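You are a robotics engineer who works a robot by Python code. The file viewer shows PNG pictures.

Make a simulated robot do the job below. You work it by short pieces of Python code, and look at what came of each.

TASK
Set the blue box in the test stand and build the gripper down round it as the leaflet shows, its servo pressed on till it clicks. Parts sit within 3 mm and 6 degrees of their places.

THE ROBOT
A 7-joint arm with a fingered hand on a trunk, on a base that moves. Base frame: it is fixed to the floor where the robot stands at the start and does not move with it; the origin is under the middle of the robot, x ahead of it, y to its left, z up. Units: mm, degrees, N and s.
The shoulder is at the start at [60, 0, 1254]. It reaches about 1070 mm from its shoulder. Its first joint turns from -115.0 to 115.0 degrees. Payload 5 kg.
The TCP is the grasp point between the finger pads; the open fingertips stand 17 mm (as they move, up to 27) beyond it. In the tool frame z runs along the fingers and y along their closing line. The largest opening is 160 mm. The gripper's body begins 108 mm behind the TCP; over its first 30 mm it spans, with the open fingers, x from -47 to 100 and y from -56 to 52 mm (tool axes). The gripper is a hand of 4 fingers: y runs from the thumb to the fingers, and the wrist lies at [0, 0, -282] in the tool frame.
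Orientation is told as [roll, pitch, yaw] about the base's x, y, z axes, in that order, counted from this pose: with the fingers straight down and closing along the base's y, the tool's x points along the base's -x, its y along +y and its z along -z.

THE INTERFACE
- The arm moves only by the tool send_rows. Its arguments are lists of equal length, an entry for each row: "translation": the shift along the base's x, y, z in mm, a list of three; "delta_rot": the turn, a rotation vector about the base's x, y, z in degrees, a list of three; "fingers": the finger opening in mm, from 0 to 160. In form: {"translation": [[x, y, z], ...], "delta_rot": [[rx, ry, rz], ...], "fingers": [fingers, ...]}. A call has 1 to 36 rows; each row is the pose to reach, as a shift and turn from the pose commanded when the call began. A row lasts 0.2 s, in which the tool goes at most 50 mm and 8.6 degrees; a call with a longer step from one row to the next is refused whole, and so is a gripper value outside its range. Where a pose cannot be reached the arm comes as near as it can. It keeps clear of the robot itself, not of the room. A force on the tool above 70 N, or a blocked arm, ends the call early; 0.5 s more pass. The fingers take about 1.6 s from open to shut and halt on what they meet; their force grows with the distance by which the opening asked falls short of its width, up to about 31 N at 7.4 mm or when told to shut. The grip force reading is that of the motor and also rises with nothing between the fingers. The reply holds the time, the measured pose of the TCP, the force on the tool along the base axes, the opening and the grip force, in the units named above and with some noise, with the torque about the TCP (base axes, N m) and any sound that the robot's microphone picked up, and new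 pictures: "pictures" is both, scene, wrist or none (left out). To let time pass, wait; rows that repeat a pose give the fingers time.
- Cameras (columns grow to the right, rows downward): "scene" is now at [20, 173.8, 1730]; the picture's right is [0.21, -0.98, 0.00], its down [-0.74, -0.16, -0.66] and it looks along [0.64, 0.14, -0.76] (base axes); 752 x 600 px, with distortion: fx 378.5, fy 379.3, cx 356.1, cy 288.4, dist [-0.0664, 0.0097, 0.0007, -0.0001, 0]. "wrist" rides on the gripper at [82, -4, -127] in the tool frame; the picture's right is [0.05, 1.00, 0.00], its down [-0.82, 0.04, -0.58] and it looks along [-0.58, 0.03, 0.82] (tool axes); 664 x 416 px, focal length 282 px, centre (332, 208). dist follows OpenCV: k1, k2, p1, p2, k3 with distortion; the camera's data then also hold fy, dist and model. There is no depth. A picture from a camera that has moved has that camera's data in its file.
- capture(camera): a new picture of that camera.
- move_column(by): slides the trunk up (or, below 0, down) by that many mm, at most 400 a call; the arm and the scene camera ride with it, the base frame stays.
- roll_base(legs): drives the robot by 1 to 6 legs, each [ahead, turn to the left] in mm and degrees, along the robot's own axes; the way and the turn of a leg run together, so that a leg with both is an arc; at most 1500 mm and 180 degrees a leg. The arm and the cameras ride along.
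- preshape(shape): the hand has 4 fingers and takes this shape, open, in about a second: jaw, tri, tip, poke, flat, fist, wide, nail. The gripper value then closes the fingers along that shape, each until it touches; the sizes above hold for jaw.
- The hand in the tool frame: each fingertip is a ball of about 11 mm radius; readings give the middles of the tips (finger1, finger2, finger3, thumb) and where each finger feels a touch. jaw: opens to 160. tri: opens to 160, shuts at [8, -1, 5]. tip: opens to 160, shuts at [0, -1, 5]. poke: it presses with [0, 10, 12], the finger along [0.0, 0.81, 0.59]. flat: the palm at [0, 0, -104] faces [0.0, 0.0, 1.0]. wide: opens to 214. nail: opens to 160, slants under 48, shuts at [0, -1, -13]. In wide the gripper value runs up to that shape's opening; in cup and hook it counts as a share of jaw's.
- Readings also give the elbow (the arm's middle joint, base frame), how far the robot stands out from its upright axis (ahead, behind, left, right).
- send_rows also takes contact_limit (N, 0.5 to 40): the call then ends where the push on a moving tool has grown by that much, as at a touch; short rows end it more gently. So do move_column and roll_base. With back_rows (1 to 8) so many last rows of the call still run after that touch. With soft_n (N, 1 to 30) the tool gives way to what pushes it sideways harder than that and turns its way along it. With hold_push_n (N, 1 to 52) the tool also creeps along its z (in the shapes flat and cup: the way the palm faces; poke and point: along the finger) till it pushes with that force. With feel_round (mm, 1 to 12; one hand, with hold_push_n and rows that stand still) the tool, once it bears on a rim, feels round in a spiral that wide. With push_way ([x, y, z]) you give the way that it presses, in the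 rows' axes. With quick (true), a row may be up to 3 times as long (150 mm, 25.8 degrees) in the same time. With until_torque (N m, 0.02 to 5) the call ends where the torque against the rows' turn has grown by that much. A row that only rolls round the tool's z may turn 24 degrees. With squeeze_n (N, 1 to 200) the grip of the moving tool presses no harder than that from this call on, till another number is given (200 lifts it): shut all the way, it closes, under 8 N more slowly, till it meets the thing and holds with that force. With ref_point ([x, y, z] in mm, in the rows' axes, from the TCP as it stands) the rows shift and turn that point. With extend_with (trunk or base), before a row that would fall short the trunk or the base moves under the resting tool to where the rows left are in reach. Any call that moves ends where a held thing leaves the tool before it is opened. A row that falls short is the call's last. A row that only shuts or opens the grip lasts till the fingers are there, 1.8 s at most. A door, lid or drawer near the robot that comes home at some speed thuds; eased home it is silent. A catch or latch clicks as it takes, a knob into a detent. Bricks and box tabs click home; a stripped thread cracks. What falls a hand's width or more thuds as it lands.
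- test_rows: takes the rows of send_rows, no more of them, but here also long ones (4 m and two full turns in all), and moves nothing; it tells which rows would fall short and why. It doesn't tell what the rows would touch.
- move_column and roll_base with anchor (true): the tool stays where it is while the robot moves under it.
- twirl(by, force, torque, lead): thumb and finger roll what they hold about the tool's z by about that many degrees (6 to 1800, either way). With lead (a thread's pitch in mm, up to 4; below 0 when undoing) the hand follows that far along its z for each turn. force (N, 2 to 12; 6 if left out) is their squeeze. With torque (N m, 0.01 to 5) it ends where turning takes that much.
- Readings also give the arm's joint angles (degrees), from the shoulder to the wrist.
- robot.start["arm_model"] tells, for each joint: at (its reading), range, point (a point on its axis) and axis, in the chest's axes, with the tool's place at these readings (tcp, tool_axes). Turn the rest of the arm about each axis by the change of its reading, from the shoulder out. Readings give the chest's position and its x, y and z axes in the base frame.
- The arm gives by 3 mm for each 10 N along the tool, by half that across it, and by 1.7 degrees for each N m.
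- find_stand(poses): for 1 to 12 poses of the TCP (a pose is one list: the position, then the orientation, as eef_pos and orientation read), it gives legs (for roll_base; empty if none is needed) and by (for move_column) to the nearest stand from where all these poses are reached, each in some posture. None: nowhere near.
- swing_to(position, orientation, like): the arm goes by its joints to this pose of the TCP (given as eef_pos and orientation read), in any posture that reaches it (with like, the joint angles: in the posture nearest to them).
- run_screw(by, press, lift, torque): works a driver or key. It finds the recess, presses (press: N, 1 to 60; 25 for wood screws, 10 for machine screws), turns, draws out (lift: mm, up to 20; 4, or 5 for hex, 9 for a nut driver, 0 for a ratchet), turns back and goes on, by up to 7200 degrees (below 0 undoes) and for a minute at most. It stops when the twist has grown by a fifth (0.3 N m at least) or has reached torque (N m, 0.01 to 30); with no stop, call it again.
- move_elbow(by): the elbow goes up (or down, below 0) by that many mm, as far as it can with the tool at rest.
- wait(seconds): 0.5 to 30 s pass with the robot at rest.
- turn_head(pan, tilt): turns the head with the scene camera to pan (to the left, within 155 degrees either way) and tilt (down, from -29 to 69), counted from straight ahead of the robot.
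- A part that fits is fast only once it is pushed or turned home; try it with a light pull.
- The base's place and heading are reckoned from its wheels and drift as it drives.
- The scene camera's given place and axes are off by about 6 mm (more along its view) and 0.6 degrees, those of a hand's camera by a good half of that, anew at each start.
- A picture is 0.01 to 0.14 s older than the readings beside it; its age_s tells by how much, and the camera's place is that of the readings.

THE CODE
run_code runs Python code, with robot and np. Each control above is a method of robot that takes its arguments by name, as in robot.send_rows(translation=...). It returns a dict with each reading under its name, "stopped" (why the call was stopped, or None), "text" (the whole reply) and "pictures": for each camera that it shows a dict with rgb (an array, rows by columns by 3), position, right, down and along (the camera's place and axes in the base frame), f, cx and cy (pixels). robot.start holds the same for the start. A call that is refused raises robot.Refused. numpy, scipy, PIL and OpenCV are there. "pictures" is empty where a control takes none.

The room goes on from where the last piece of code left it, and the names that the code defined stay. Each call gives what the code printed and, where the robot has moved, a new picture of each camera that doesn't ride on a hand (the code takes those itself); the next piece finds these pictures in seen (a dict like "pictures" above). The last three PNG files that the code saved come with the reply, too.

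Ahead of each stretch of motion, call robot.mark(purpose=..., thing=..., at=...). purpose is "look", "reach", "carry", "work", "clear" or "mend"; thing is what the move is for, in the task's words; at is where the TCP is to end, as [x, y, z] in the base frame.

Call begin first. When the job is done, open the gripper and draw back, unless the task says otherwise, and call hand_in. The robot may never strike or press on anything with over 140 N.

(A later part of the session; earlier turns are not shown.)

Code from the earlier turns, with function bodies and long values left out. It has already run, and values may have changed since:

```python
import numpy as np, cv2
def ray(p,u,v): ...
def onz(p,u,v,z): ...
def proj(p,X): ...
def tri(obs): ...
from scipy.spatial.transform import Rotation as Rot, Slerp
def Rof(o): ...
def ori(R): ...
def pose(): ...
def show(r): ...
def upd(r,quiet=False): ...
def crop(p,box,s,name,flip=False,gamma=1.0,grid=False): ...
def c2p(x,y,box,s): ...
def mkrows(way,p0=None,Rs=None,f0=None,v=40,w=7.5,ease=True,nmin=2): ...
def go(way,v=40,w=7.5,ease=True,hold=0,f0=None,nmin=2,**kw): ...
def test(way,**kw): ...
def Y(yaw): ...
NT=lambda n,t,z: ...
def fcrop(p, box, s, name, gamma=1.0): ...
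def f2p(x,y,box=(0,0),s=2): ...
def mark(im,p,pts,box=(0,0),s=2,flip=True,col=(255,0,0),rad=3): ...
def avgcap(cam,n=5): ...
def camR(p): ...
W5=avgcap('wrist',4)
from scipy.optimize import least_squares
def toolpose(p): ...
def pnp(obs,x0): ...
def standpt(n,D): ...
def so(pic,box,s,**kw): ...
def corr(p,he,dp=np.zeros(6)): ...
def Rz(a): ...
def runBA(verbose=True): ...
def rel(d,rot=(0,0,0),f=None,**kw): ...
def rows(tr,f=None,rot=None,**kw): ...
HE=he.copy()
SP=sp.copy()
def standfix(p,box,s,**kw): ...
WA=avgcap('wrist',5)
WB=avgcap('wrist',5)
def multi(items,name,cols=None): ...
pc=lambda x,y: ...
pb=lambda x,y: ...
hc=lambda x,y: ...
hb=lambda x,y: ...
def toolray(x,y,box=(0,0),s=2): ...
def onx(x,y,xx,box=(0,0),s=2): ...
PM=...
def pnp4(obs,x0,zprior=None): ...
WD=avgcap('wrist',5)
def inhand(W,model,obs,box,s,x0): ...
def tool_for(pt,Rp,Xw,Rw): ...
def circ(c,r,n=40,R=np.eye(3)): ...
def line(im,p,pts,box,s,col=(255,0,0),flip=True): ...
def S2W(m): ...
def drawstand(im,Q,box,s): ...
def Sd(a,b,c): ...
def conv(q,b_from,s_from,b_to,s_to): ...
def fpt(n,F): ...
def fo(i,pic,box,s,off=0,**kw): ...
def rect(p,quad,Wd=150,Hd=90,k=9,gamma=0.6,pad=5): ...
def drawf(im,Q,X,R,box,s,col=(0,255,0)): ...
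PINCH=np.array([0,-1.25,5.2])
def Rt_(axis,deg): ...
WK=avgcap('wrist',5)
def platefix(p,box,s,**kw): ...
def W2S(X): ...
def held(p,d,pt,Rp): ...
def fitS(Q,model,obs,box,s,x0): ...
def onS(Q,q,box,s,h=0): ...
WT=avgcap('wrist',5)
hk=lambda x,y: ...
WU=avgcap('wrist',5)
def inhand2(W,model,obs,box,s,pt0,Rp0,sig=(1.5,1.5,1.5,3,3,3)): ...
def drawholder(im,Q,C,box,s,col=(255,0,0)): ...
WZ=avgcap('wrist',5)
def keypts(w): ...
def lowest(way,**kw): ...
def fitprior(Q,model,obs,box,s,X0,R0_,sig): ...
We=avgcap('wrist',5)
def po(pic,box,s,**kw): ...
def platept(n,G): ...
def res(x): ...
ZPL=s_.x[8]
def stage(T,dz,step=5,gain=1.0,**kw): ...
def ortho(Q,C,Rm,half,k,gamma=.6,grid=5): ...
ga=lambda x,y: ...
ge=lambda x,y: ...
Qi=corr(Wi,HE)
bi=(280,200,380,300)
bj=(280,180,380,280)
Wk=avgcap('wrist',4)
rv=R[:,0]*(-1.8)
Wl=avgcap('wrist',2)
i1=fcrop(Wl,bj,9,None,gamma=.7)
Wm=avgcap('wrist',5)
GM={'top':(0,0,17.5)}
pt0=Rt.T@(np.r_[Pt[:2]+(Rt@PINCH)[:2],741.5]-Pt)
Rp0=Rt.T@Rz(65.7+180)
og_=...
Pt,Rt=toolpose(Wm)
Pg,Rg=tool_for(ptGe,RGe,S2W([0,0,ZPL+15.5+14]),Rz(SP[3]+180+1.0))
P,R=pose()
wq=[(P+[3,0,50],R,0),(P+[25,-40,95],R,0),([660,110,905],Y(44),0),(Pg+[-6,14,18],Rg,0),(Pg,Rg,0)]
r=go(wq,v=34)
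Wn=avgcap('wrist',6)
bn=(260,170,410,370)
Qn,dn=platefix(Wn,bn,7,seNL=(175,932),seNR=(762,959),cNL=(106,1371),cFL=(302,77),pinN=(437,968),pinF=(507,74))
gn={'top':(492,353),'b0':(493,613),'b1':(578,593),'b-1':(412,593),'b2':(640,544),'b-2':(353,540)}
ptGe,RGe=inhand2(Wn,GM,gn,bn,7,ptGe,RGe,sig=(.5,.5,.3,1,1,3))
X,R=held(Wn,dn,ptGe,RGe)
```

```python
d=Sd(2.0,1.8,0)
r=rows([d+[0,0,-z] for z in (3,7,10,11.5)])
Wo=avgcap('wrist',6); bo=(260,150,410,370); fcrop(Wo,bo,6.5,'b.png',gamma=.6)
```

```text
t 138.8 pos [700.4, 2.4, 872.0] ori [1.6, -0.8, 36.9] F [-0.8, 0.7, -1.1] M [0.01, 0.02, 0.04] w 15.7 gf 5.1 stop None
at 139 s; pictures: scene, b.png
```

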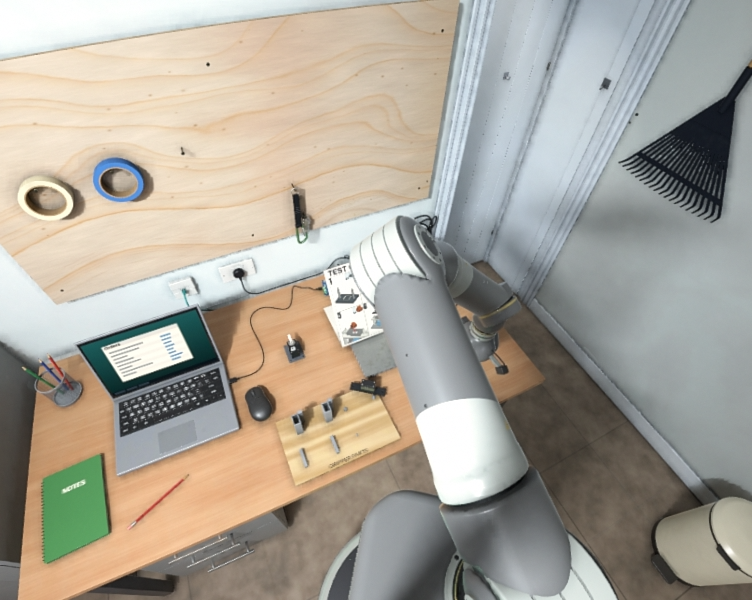

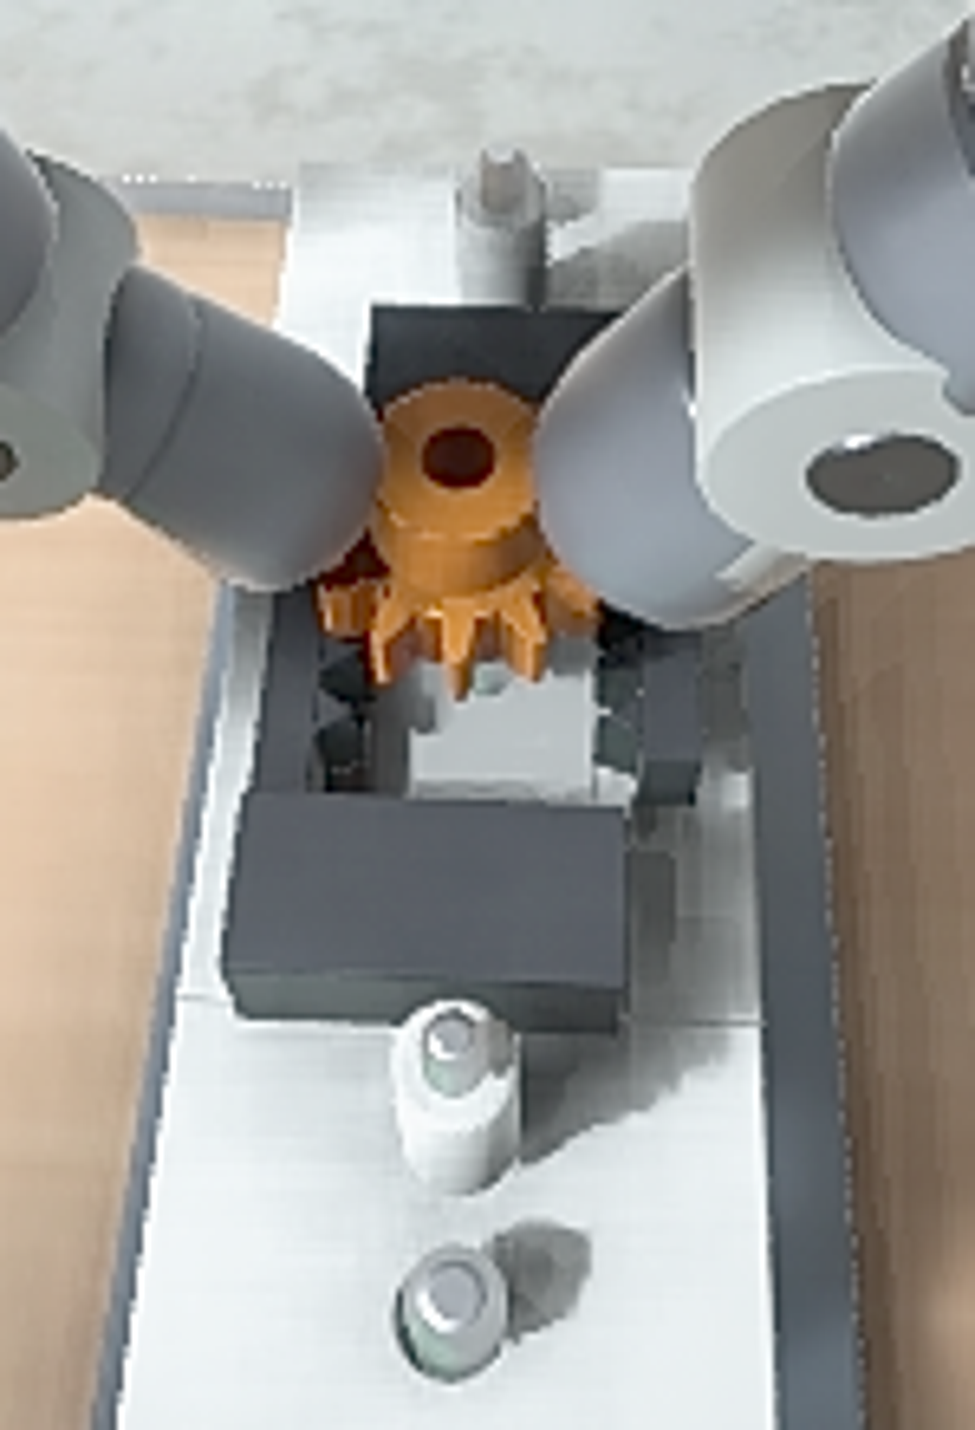

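```python
# head corners of the two fingers as extra landmarks (measured in the picture before)
for k,q in dict(nhopt=(215,900),nhomt=(619,920),nhnpt=(245,727),nhnmt=(620,743),fhomt=(372,226)).items(): PM[k]=tuple(onS(Qn,q,bn,7,13.2)); print(k,np.array(PM[k]))
Qo,do=platefix(Wo,bo,6.5,seNL=(177,994),seNR=(763,1025),cFL=(300,165),pinN=(449,1034),pinF=(502,157),nhopt=(220,968),nhomt=(628,989),nhnpt=(248,793),nhnmt=(628,809),fhomt=(371,305))
X,R=held(Wo,do,ptGe,RGe)
```

```text
nhopt [-35.3  20.5  13.2]
nhomt [-35.4 -13.6  13.2]
nhnpt [-19.8  20.   13.2]
nhnmt [-19.9 -13.4  13.2]
fhomt [36.4 13.9 13.2]
dp [-0.98, -0.82, 0.38, 0.15, -0.19, 0.3] res [-0.3, -0.4, 0.3, 0.0, -0.1, 0.3, -0.3, -0.6, -0.0, 0.6, -0.3, 0.3, 0.5, 0.5, -0.4, -0.2, 0.8, -0.2, -0.0, -0.0]
held in stand frame [ 1.2  1.9 19.1] [   0.1   -0.7 -178.3]
at 139 s; pictures: none, as the robot has not moved
```

```python
P,_=pose(); T=P+Sd(-1.2,-1.9,-19.1)
d=Sd(-1.0,-1.0,0)
r=rows([d+[0,0,-1],d+[0,0,-2]]); P,_=pose(); off=Rz(-SP[3])@(P-T); print(off)
if np.hypot(*off[:2])<1.3:
    r=rows([[0,0,-z] for z in (1.5,3,4.5,6,7.5,9,10.5,12,13.5,15,16.5,18)],contact_limit=2.5); P,_=pose(); print(Rz(-SP[3])@(P-T),r.get('touch'))
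Wp=avgcap('wrist',6); fcrop(Wp,bo,6.5,'b.png',gamma=.6)
```

```text
t 139.5 pos [698.9, 0.3, 871.1] ori [1.6, -0.8, 36.9] F [-0.4, 0.2, 0.2] M [-0.01, 0.0, 0.0] w 15.6 gf 5.1 stop None
[-1.3  1.1 18.2]
at 140 s; pictures: scene, b.png
```

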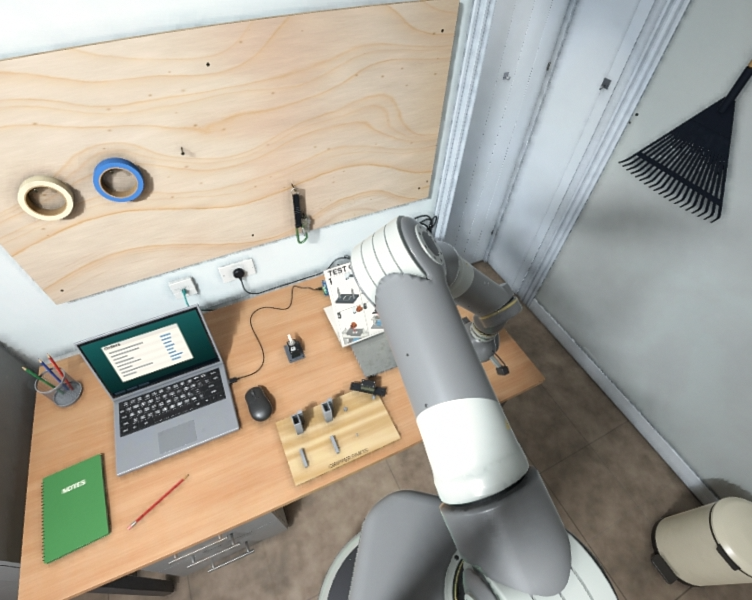

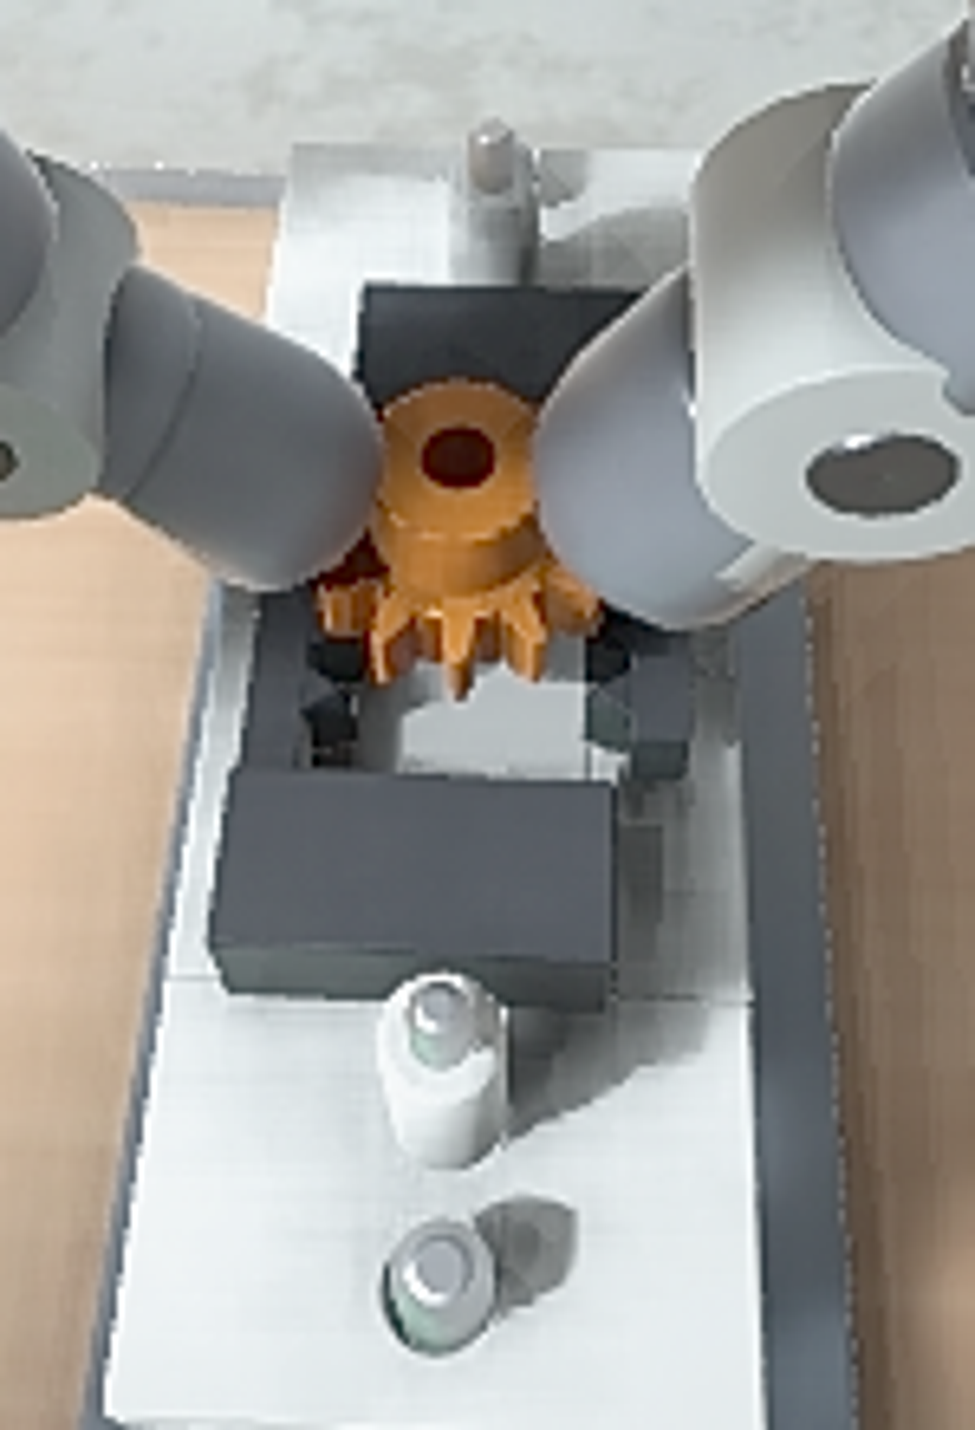

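```python
d=Sd(0.5,-0.4,0)
r=rows([d+[0,0,-z] for z in (1,2.2,3.4,4.6,6,7.5,9,10.5,12,13.5,15,16.5,18)],contact_limit=2.5); P,_=pose(); print(Rz(-SP[3])@(P-T),r.get('touch'))
Wq=avgcap('wrist',6); fcrop(Wq,bo,6.5,'b.png',gamma=.6)
```

```text
t 142.1 pos [702.8, 1.6, 859.9] ori [1.6, -0.8, 36.9] F [-0.7, -0.7, 0.8] M [-0.03, 0.0, 0.01] w 16.6 gf 4.9 stop stopped in row 10: the force on the tool changed by as much as was asked; the commanded pose now lies on the row's line, as far along as the tool got
[ 2.6 -0.2  7. ] [None, [0.0, 9.2, 8.2], None, [0.9, -12.0, 9.1]]
at 142 s; pictures: scene, b.png
```

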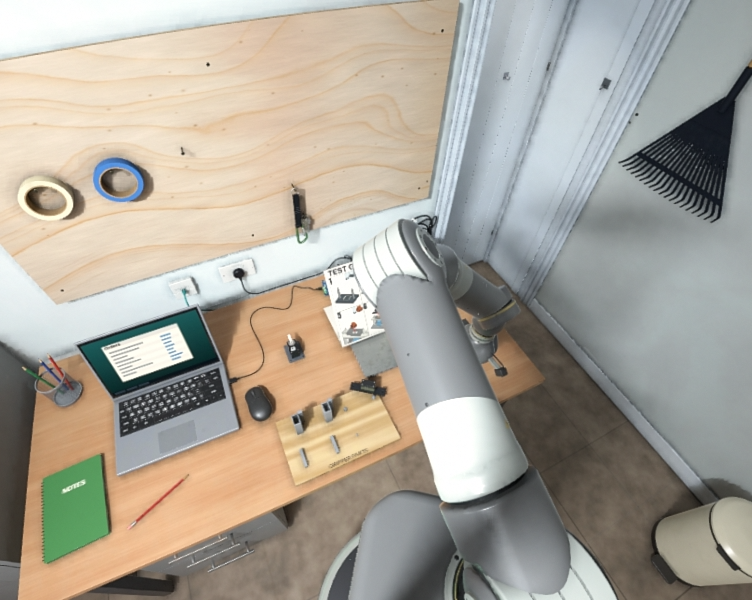

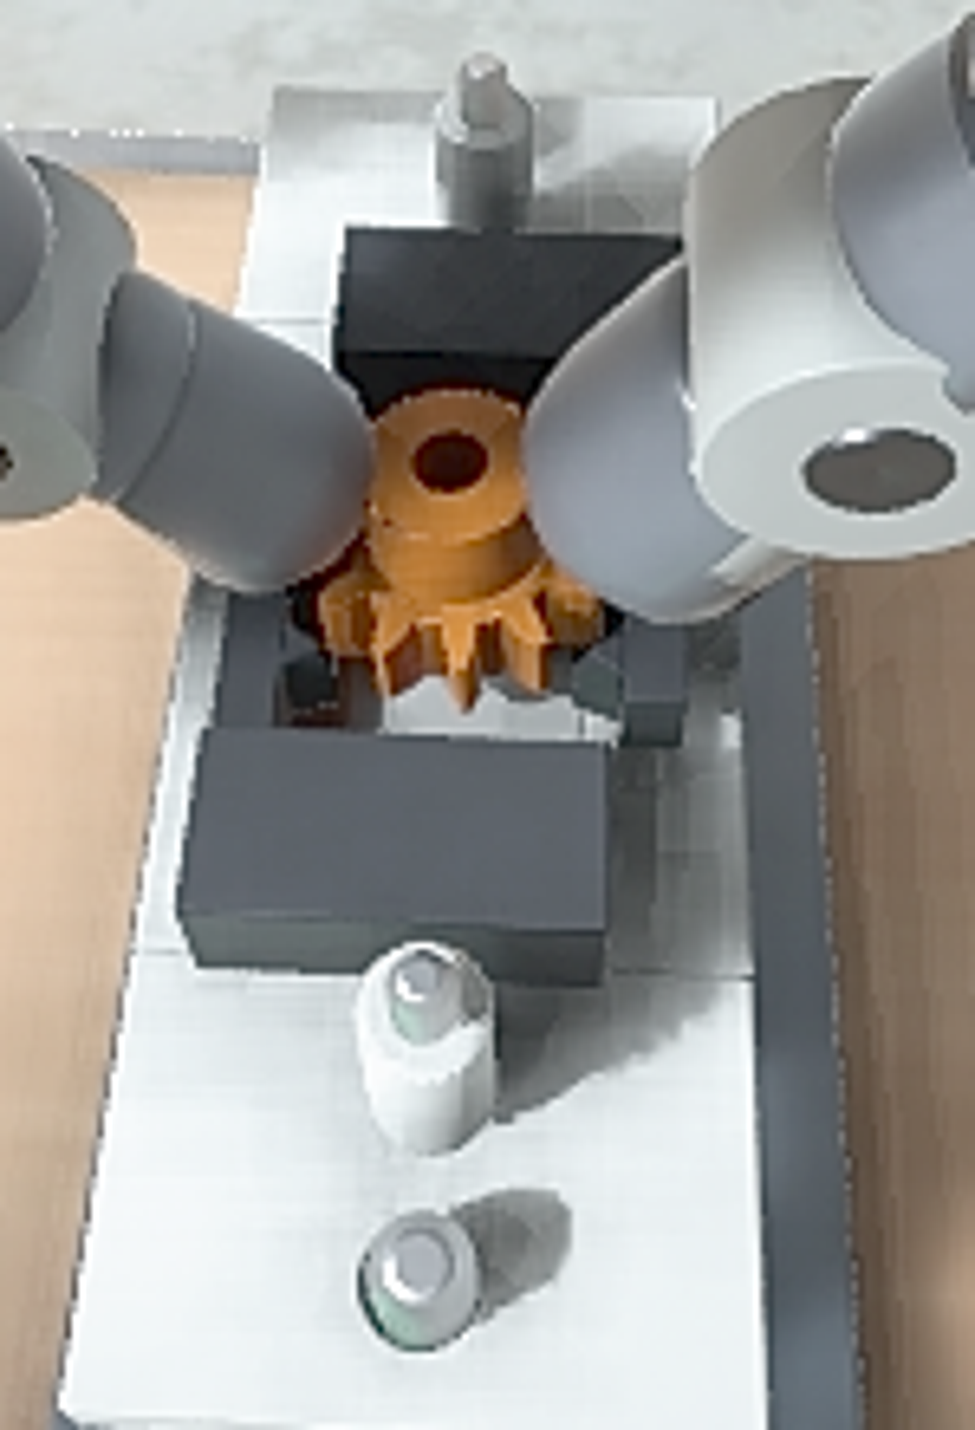

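```python
Qq,dq=platefix(Wq,bo,6.5,seNL=(133,949),seNR=(753,976),cFL=(274,87),cFR=(716,97),cNL=(58,1409),pinN=(416,978),pinF=(483,67),nhopt=(176,910),nhomt=(607,930),nhnpt=(204,727),nhnmt=(609,743),fhomt=(346,226))
gq={'top':(450,461),'b0':(468,711),'b1':(540,692),'b-1':(384,695),'b2':(603,634),'b-2':(331,652),'t-2':(319,600),'t2':(603,597)}
p2,R2_=inhand2(Wq,GM,gq,bo,6.5,ptGe,RGe,sig=(1,1,.5,4,4,4))
X,R=held(Wq,dq,p2,R2_); print('top',W2S(X+R@[0,0,17.5])-[0,0,ZPL])
```

```text
dp [-0.91, -2.39, -0.55, 0.02, -0.2, 0.36] res [-0.2, 0.4, 0.1, 0.2, 0.1, -0.2, -0.6, -0.1, -0.1, -0.0, 0.0, -0.2, 0.4, 0.8, -0.0, 0.1, 0.1, 0.0, -0.8, -0.5, 0.6, -0.5, 0.4, 0.0]
in hand change [ 1.6 -0.3 -0.2  2.3  3.1 -1.6] rms px 0.48
held in stand frame [-0.6 -0.4  6.7] [   2.3   -3.9 -176.8]
top [ 0.5  0.3 24.1]
at 142 s; pictures: none, as the robot has not moved
```

```python
robot.mark(purpose='clear',thing='orange gear',at=[700,3,885])
r=rows([[0,0,1],[0,0,2],[0,0,8],[0,0,18],[0,0,26]],f=[24,32,36,40,44],squeeze_n=200)
Wr=avgcap('wrist',6); br=(260,170,410,380); fcrop(Wr,br,6.5,'b.png',gamma=.6)
```

```text
t 143.5 pos [702.2, 1.7, 885.1] ori [1.6, -1.0, 36.9] F [0.2, -0.3, -0.1] M [0.0, 0.01, -0.02] w 43.3 gf 0.1 stop None
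at 143 s; pictures: scene, b.png
```

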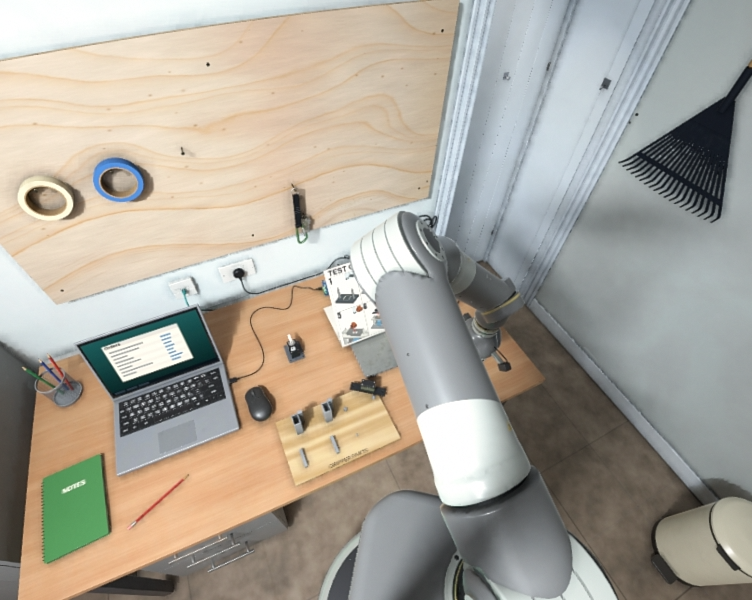

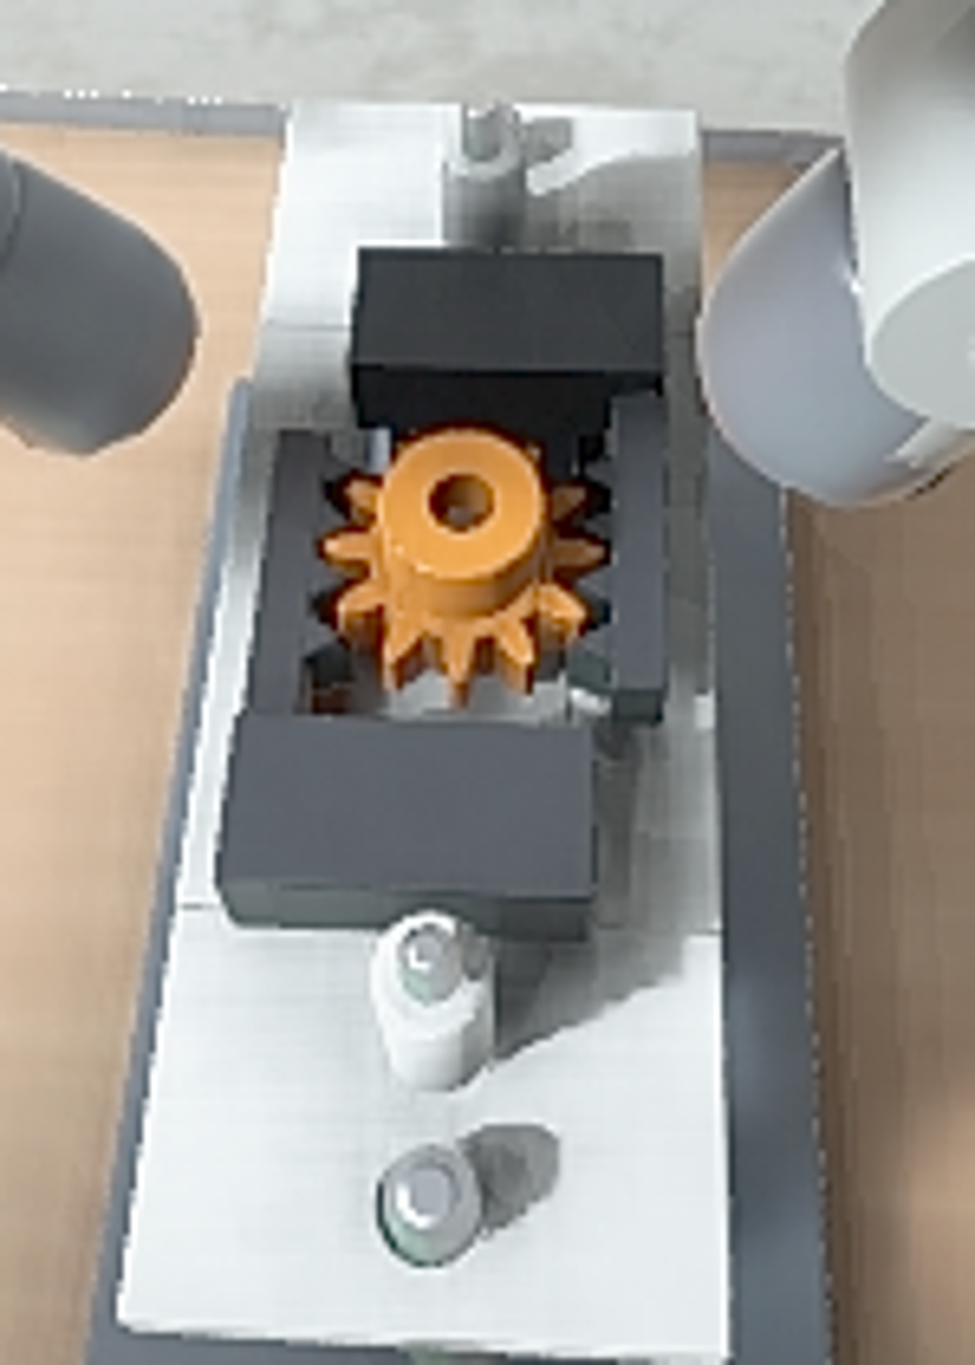

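```python
Qr,dr_=platefix(Wr,br,6.5,seNL=(177,905),seNR=(724,934),cFL=(289,101),cFR=(697,110),cNL=(116,1319),pinN=(424,950),seFL=(264,324))
for h in (16,17.5,19,21): print(h,onS(Qr,(461,501),br,6.5,h))
print('teeth',[onS(Qr,q,br,6.5,7.7).round(1).tolist() for q in[(322,546),(606,553),(458,680)]])
print('heads',[onS(Qr,q,br,6.5,13.2).round(1).tolist() for q in[(215,877),(597,897),(358,247),(663,256)]])
multi([fcrop(WA,(325,158,400,256),8,None,gamma=.5),fcrop(WB,(458,278,552,416),7,None,gamma=.5),fcrop(WT,(108,178,192,255),8,None,gamma=.5)],'a.png')
multi([fcrop(W5,(15,205,110,305),8,None,gamma=.5),fcrop(WU,(415,120,505,270),7,None,gamma=.5)],'b.png')
fcrop(WZ,(590,330,664,416),10,'c.png',gamma=.5)
```

```text
dp [-1.69, -2.37, 1.25, 0.11, -0.07, 0.24] res [0.1, -0.2, 0.4, 0.4, -0.4, 0.1, -0.2, 0.0, -0.2, 0.0, -0.3, -0.4, 0.6, 0.1]
16 [ 2.7  0.1 16. ]
17.5 [ 1.9  0.  17.5]
19 [ 1.1 -0.  19. ]
21 [ 0.1 -0.2 21. ]
teeth [[1.3, 14.9, 7.7], [1.7, -14.8, 7.7], [-12.9, -0.2, 7.7]]
heads [[-35.0, 20.6, 13.2], [-35.2, -14.1, 13.2], [36.1, 13.8, 13.2], [36.0, -20.7, 13.2]]
at 143 s; pictures: a.png, b.png, c.png
```

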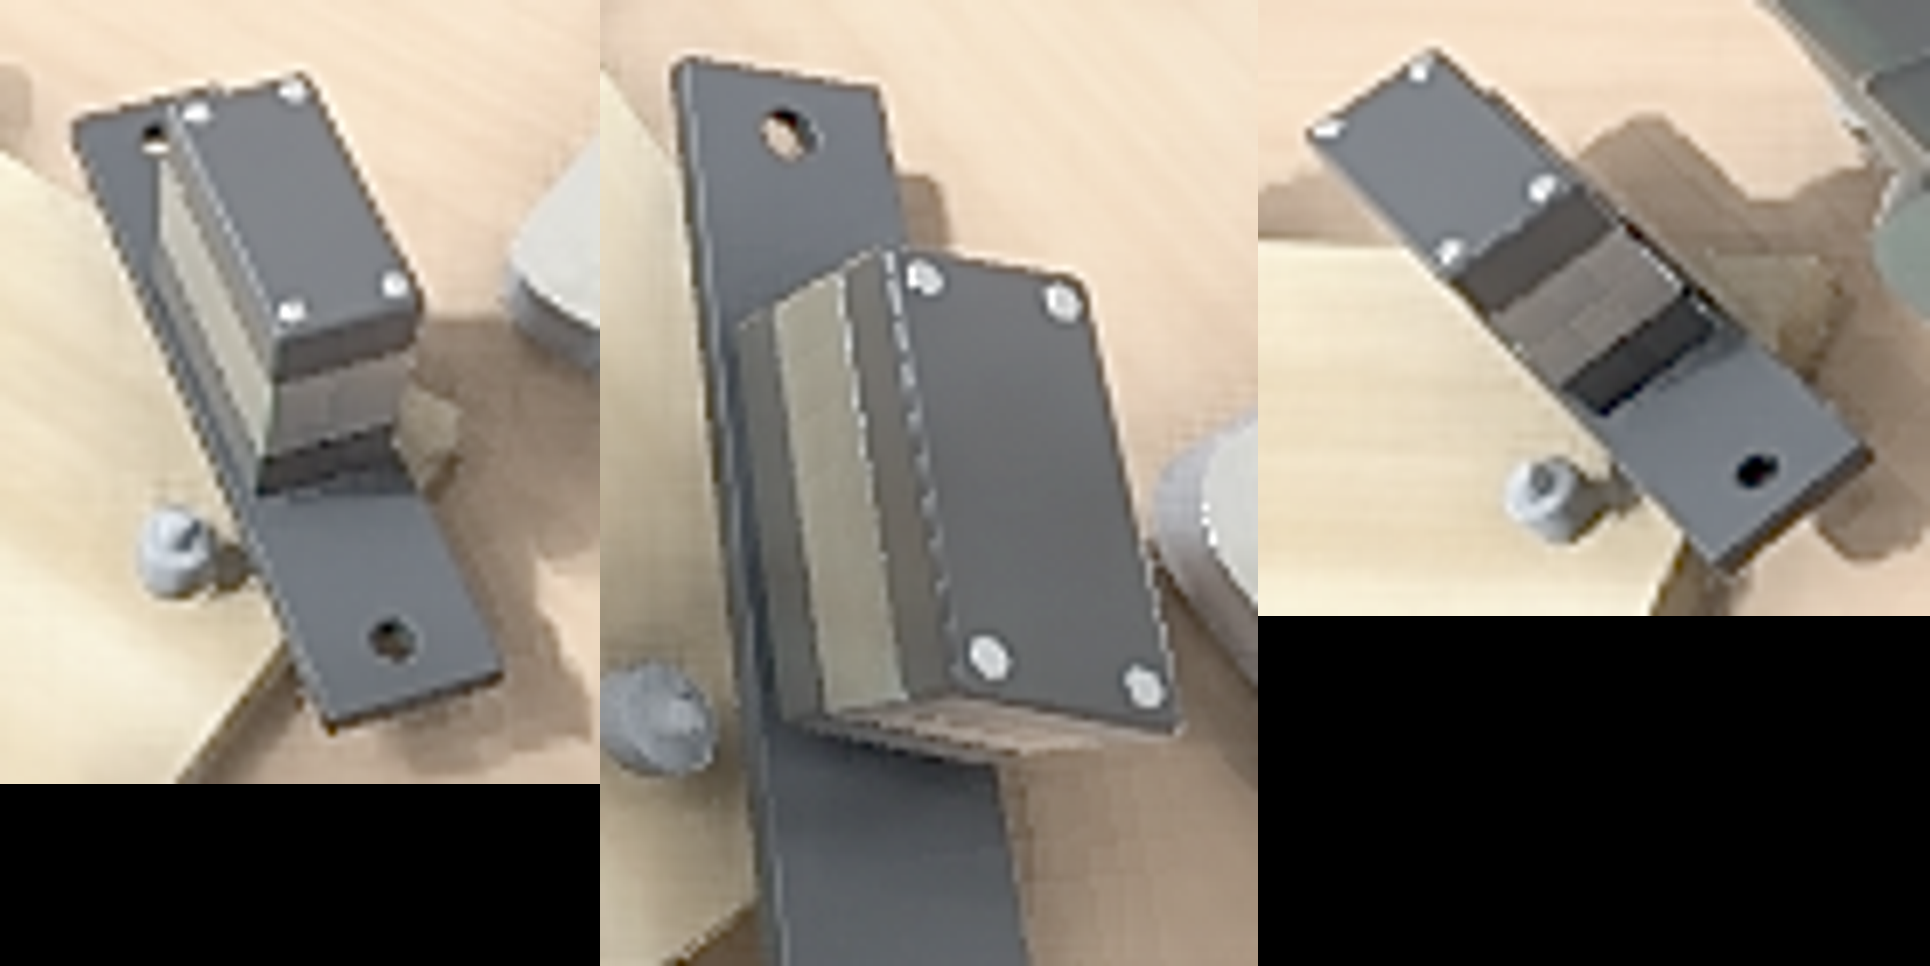

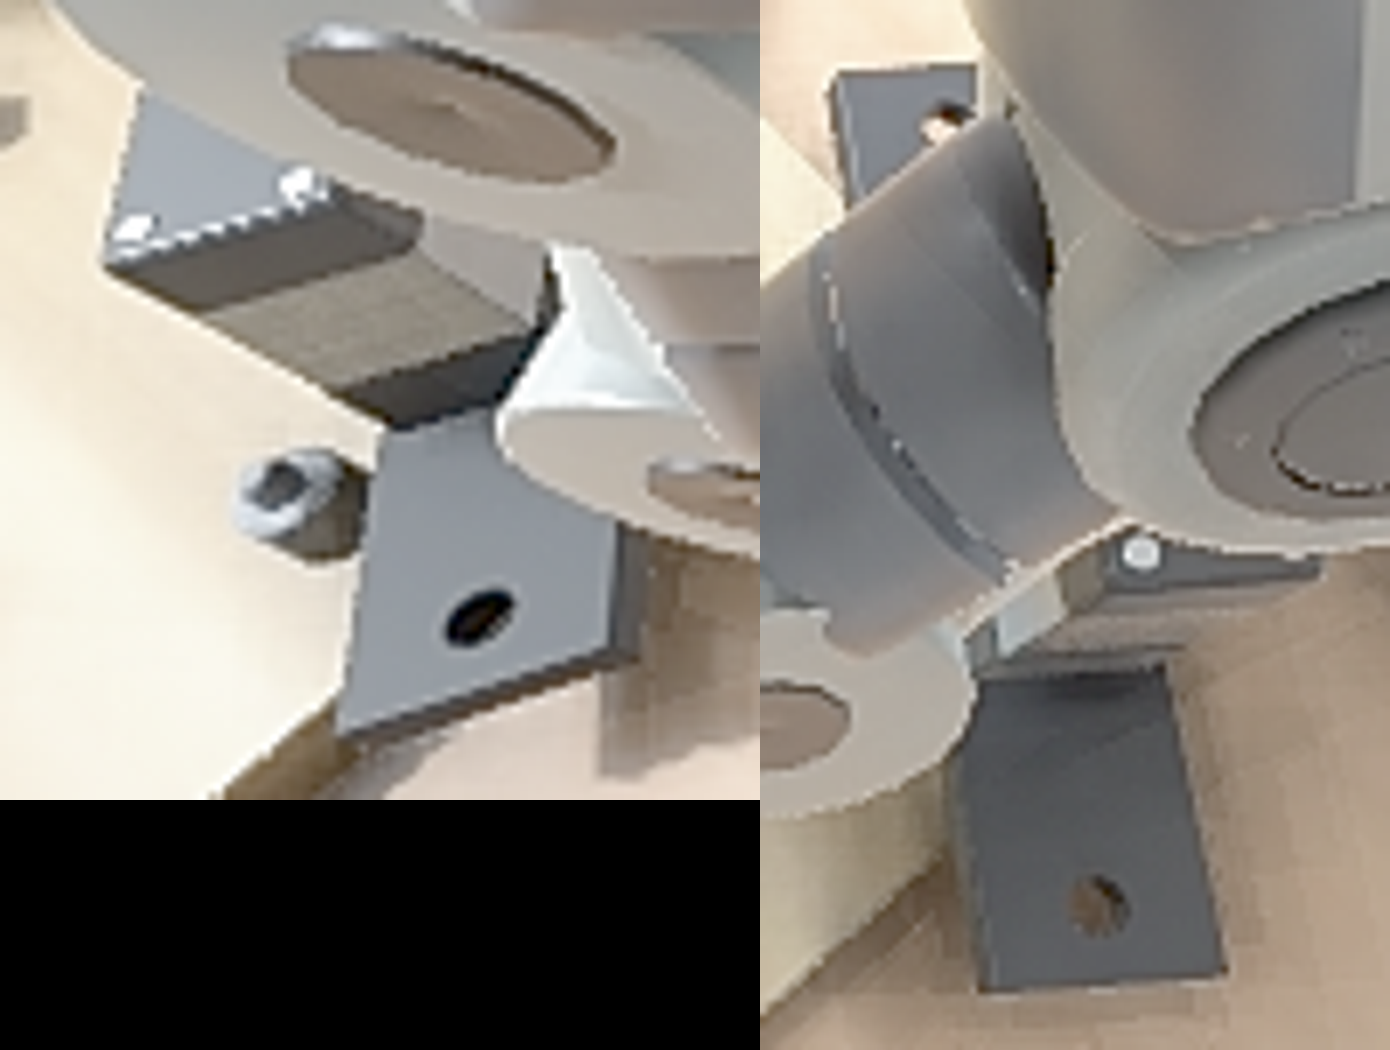

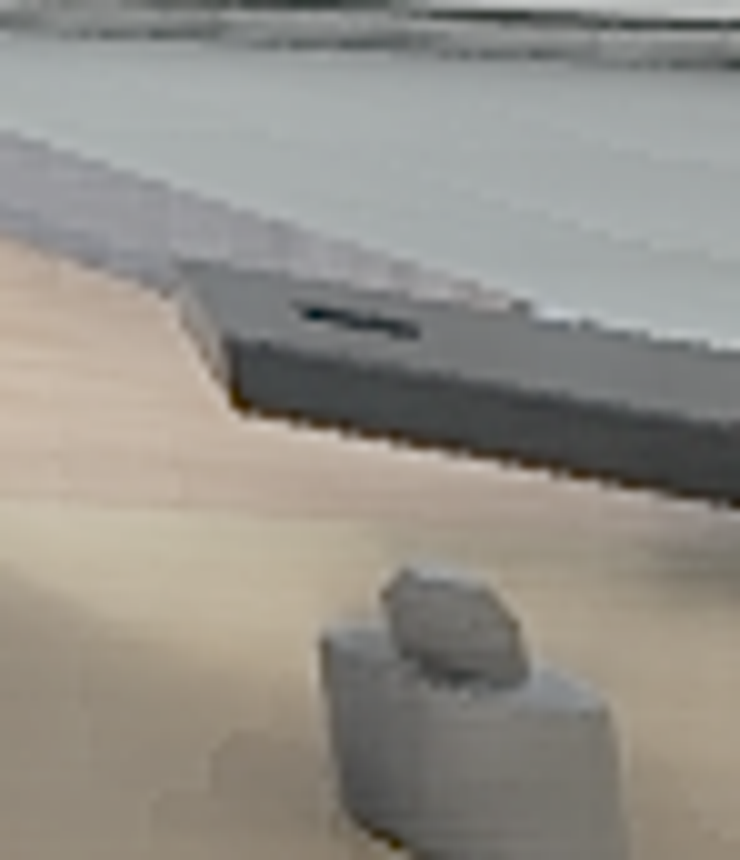

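```python
Qk=corr(Wk,HE)
def gfit(Q,obs,box,s,x0,zfix=None):
    # unknown: centre xy, yaw, z of hub top, teeth top, teeth bottom ; tip radius 14, hub radius 8
    def res(x):
        o=[]
        for n,q in obs.items():
            if n=='top': X=np.r_[x[:2],x[3]]
            else:
                a=np.radians(x[2]+30*int(n[1:])); X=np.r_[x[0]+x[6]*np.cos(a),x[1]+x[6]*np.sin(a),x[4] if n[0]=='t' else x[5]]
            o.append((proj(Q,X)[0]-f2p(*q,box,s))/.35)
        return np.concatenate(o+[zfix(x)])
    s_=least_squares(res,x0); print(s_.x.round(2).tolist(),np.sqrt(np.mean(s_.fun**2)).round(2)); return s_.x
x=gfit(Qi,{'top':(493,455),'t-3':(290,520),'t3':(695,528),'t-2':(312,612),'t2':(670,625),'t-1':(385,688),'t1':(595,692),'t0':(483,718),'t-4':(322,432),'t4':(667,440),'b0':(483,760),'b1':(589,738),'b-1':(390,734),'b-2':(318,660),'b2':(662,668)},bi,10,[541,446,245,759,749,741,14],lambda x:[(x[3]-759)/.1])
im=fcrop(Wr,(295,225,370,290),16,'b.png',gamma=.8)
ortho(Qr,S2W([0,0,ZPL+9.6]),Rz(SP[3]),25,20,gamma=.6).save('a.png')
```

```text
[541.49, 445.85, 245.7, 759.0, 748.57, 740.81, 13.97] 0.49
at 143 s; pictures: b.png, a.png
```

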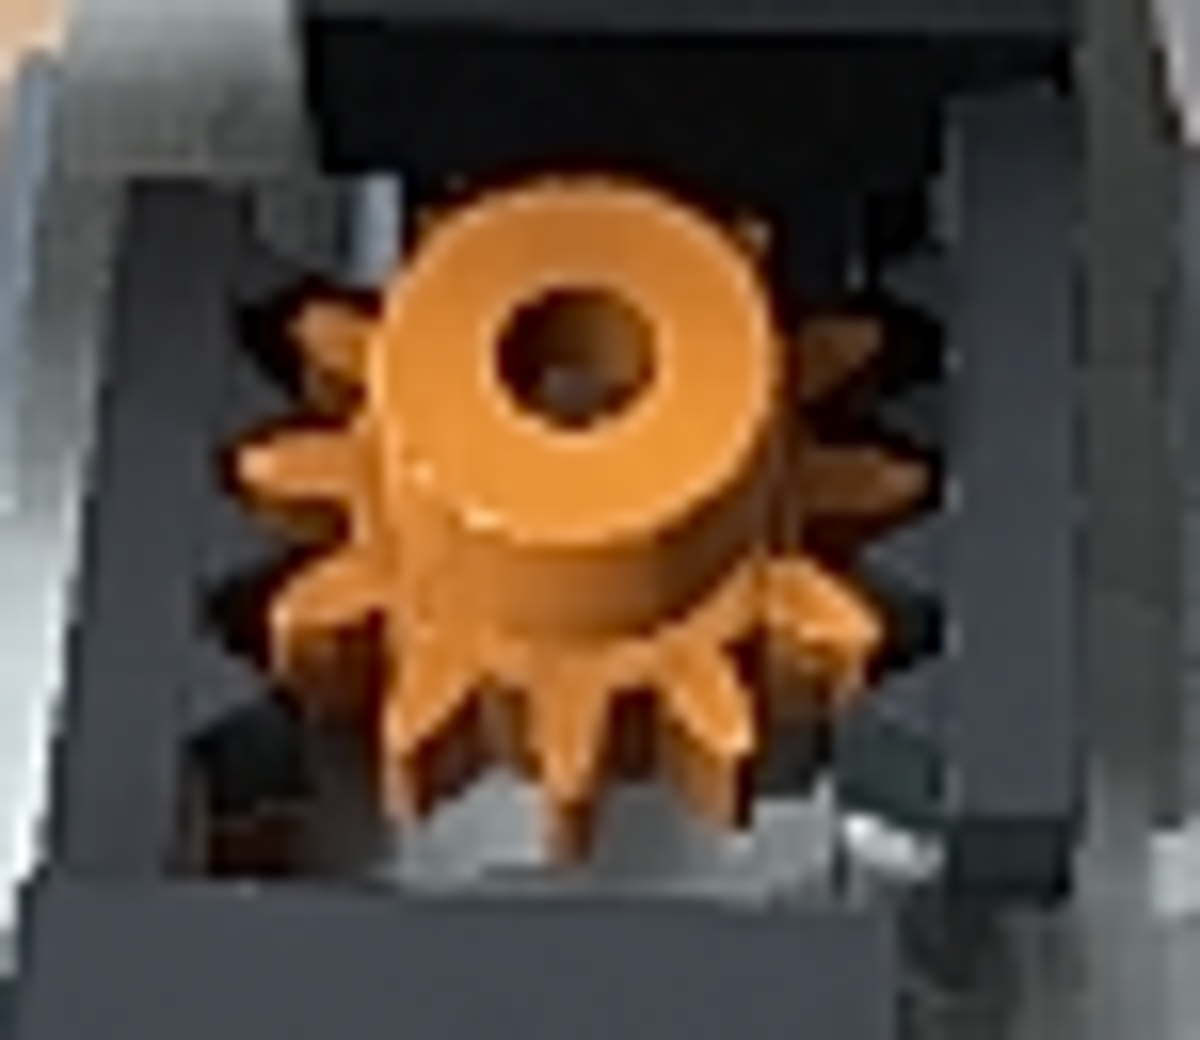

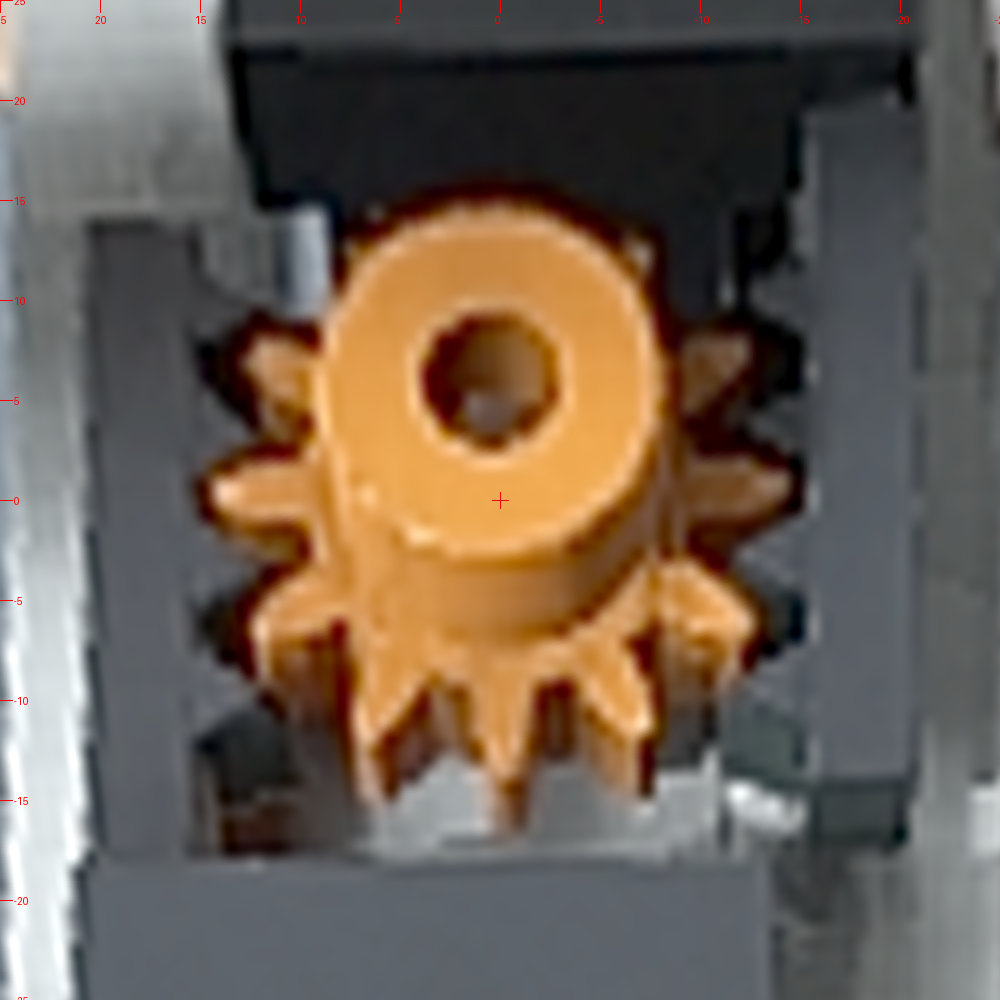

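```python
robot.mark(purpose='work',thing='orange gear',at=[701,0,864])
d=Sd(-1.0,-0.5,0)
r=rows([d*.5+[0,0,-2],d+[0,0,-5],d+[0,0,-8]],f=[26,8,0],squeeze_n=5)
r=rows([[0,0,-z] for z in (2.5,5,7,9,10.5,12,13.5,15,16.5,18)],contact_limit=4); print(r['fingertips'],r.get('touch'))
Ws=avgcap('wrist',5); fcrop(Ws,bo,6.5,'b.png',gamma=.6)
```

```text
t 144.6 pos [701.1, -1.0, 877.1] ori [1.4, -0.9, 36.9] F [-0.2, 0.4, -0.3] M [-0.04, 0.02, 0.04] w 11.3 gf 0.1 stop None
t 146.2 pos [700.4, -0.3, 869.8] ori [1.6, -0.9, 36.9] F [-0.6, 0.1, 2.0] M [0.02, 0.01, -0.01] w 0.0 gf 5.4 stop stopped in row 6: the force on the tool changed by as much as was asked; the commanded pose now lies on the row's line, as far along as the tool got
[[30.0, 101.1, 1.3], [-0.3, 6.7, 5.6], [-30.6, 103.1, 1.5], [0.6, -10.2, 3.9]] None
at 146 s; pictures: scene, b.png
```

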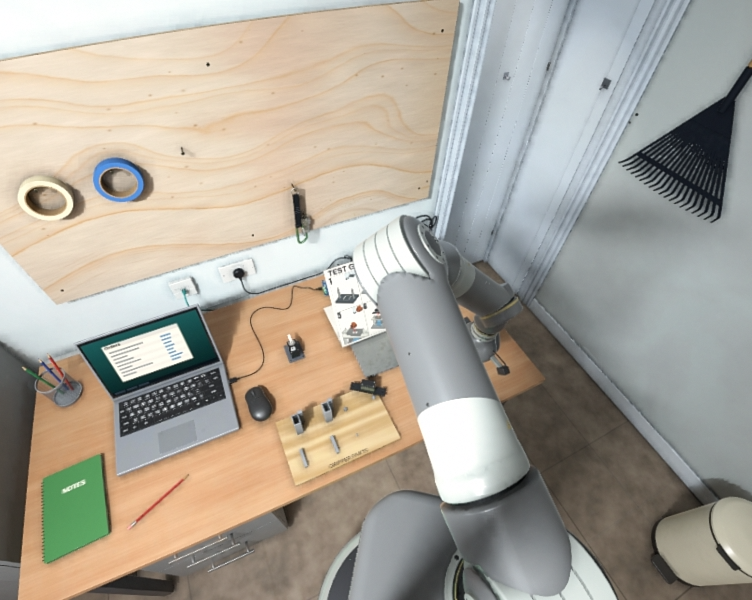

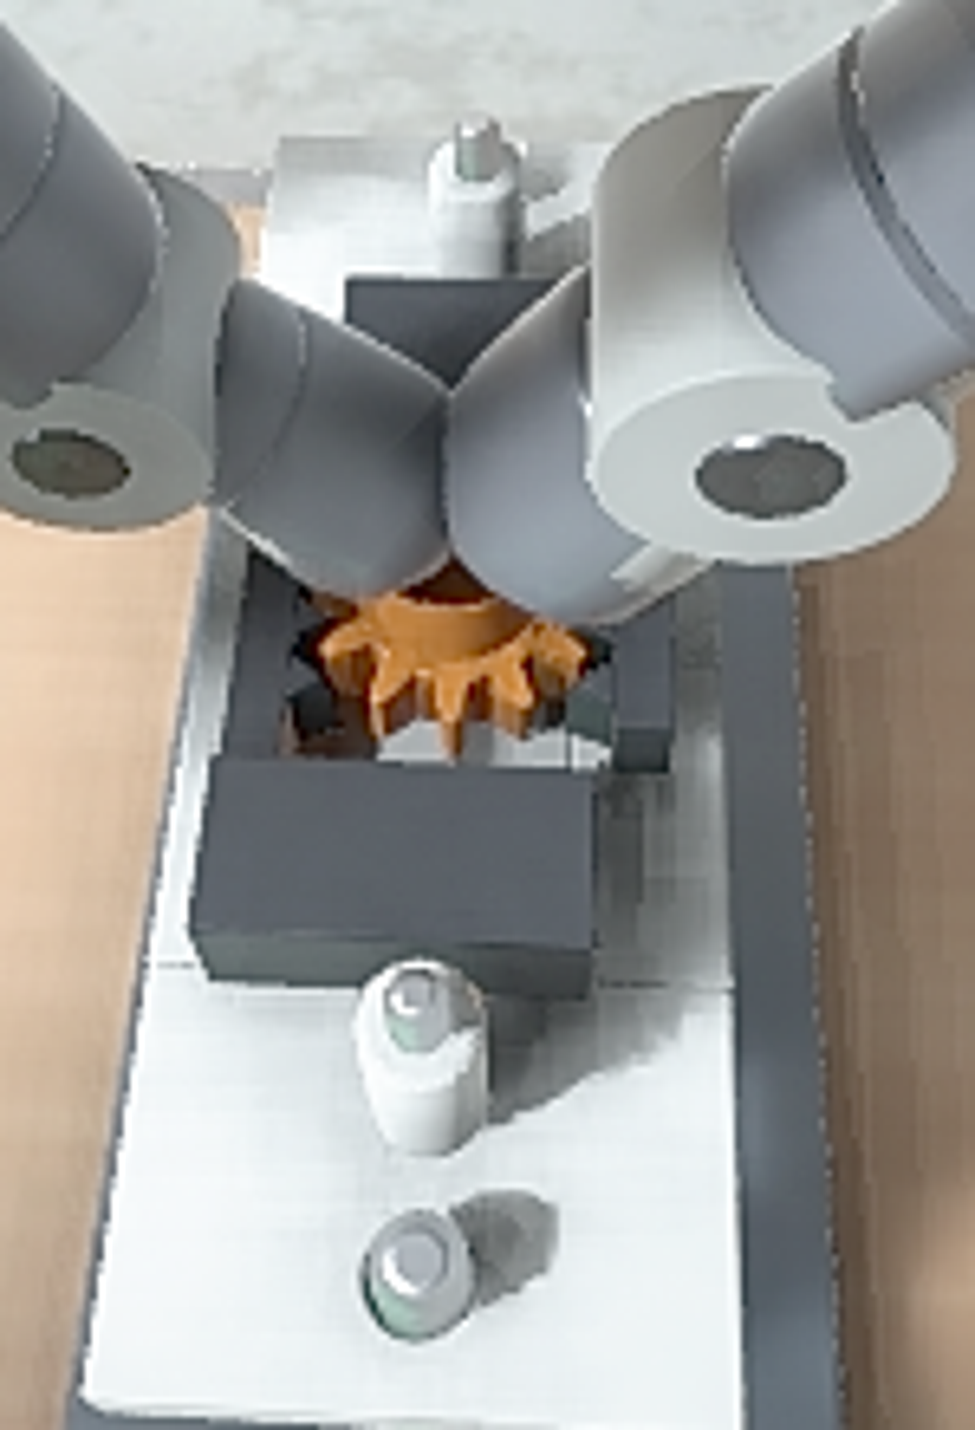

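```python
multi([fcrop(WT,(85,362,125,392),20,None,gamma=.7),fcrop(We,(110,318,150,348),20,None,gamma=.7)],'a.png')
multi([fcrop(WD,(505,175,575,235),13,None,gamma=.7),fcrop(WB,(360,145,400,180),22,None,gamma=.7)],'b.png')
multi([fcrop(WA,(500,335,560,416),10,None,gamma=.7),fcrop(WK,(215,225,265,270),18,None,gamma=.7)],'c.png')
```

```text
at 146 s; pictures: a.png, b.png, c.png
```

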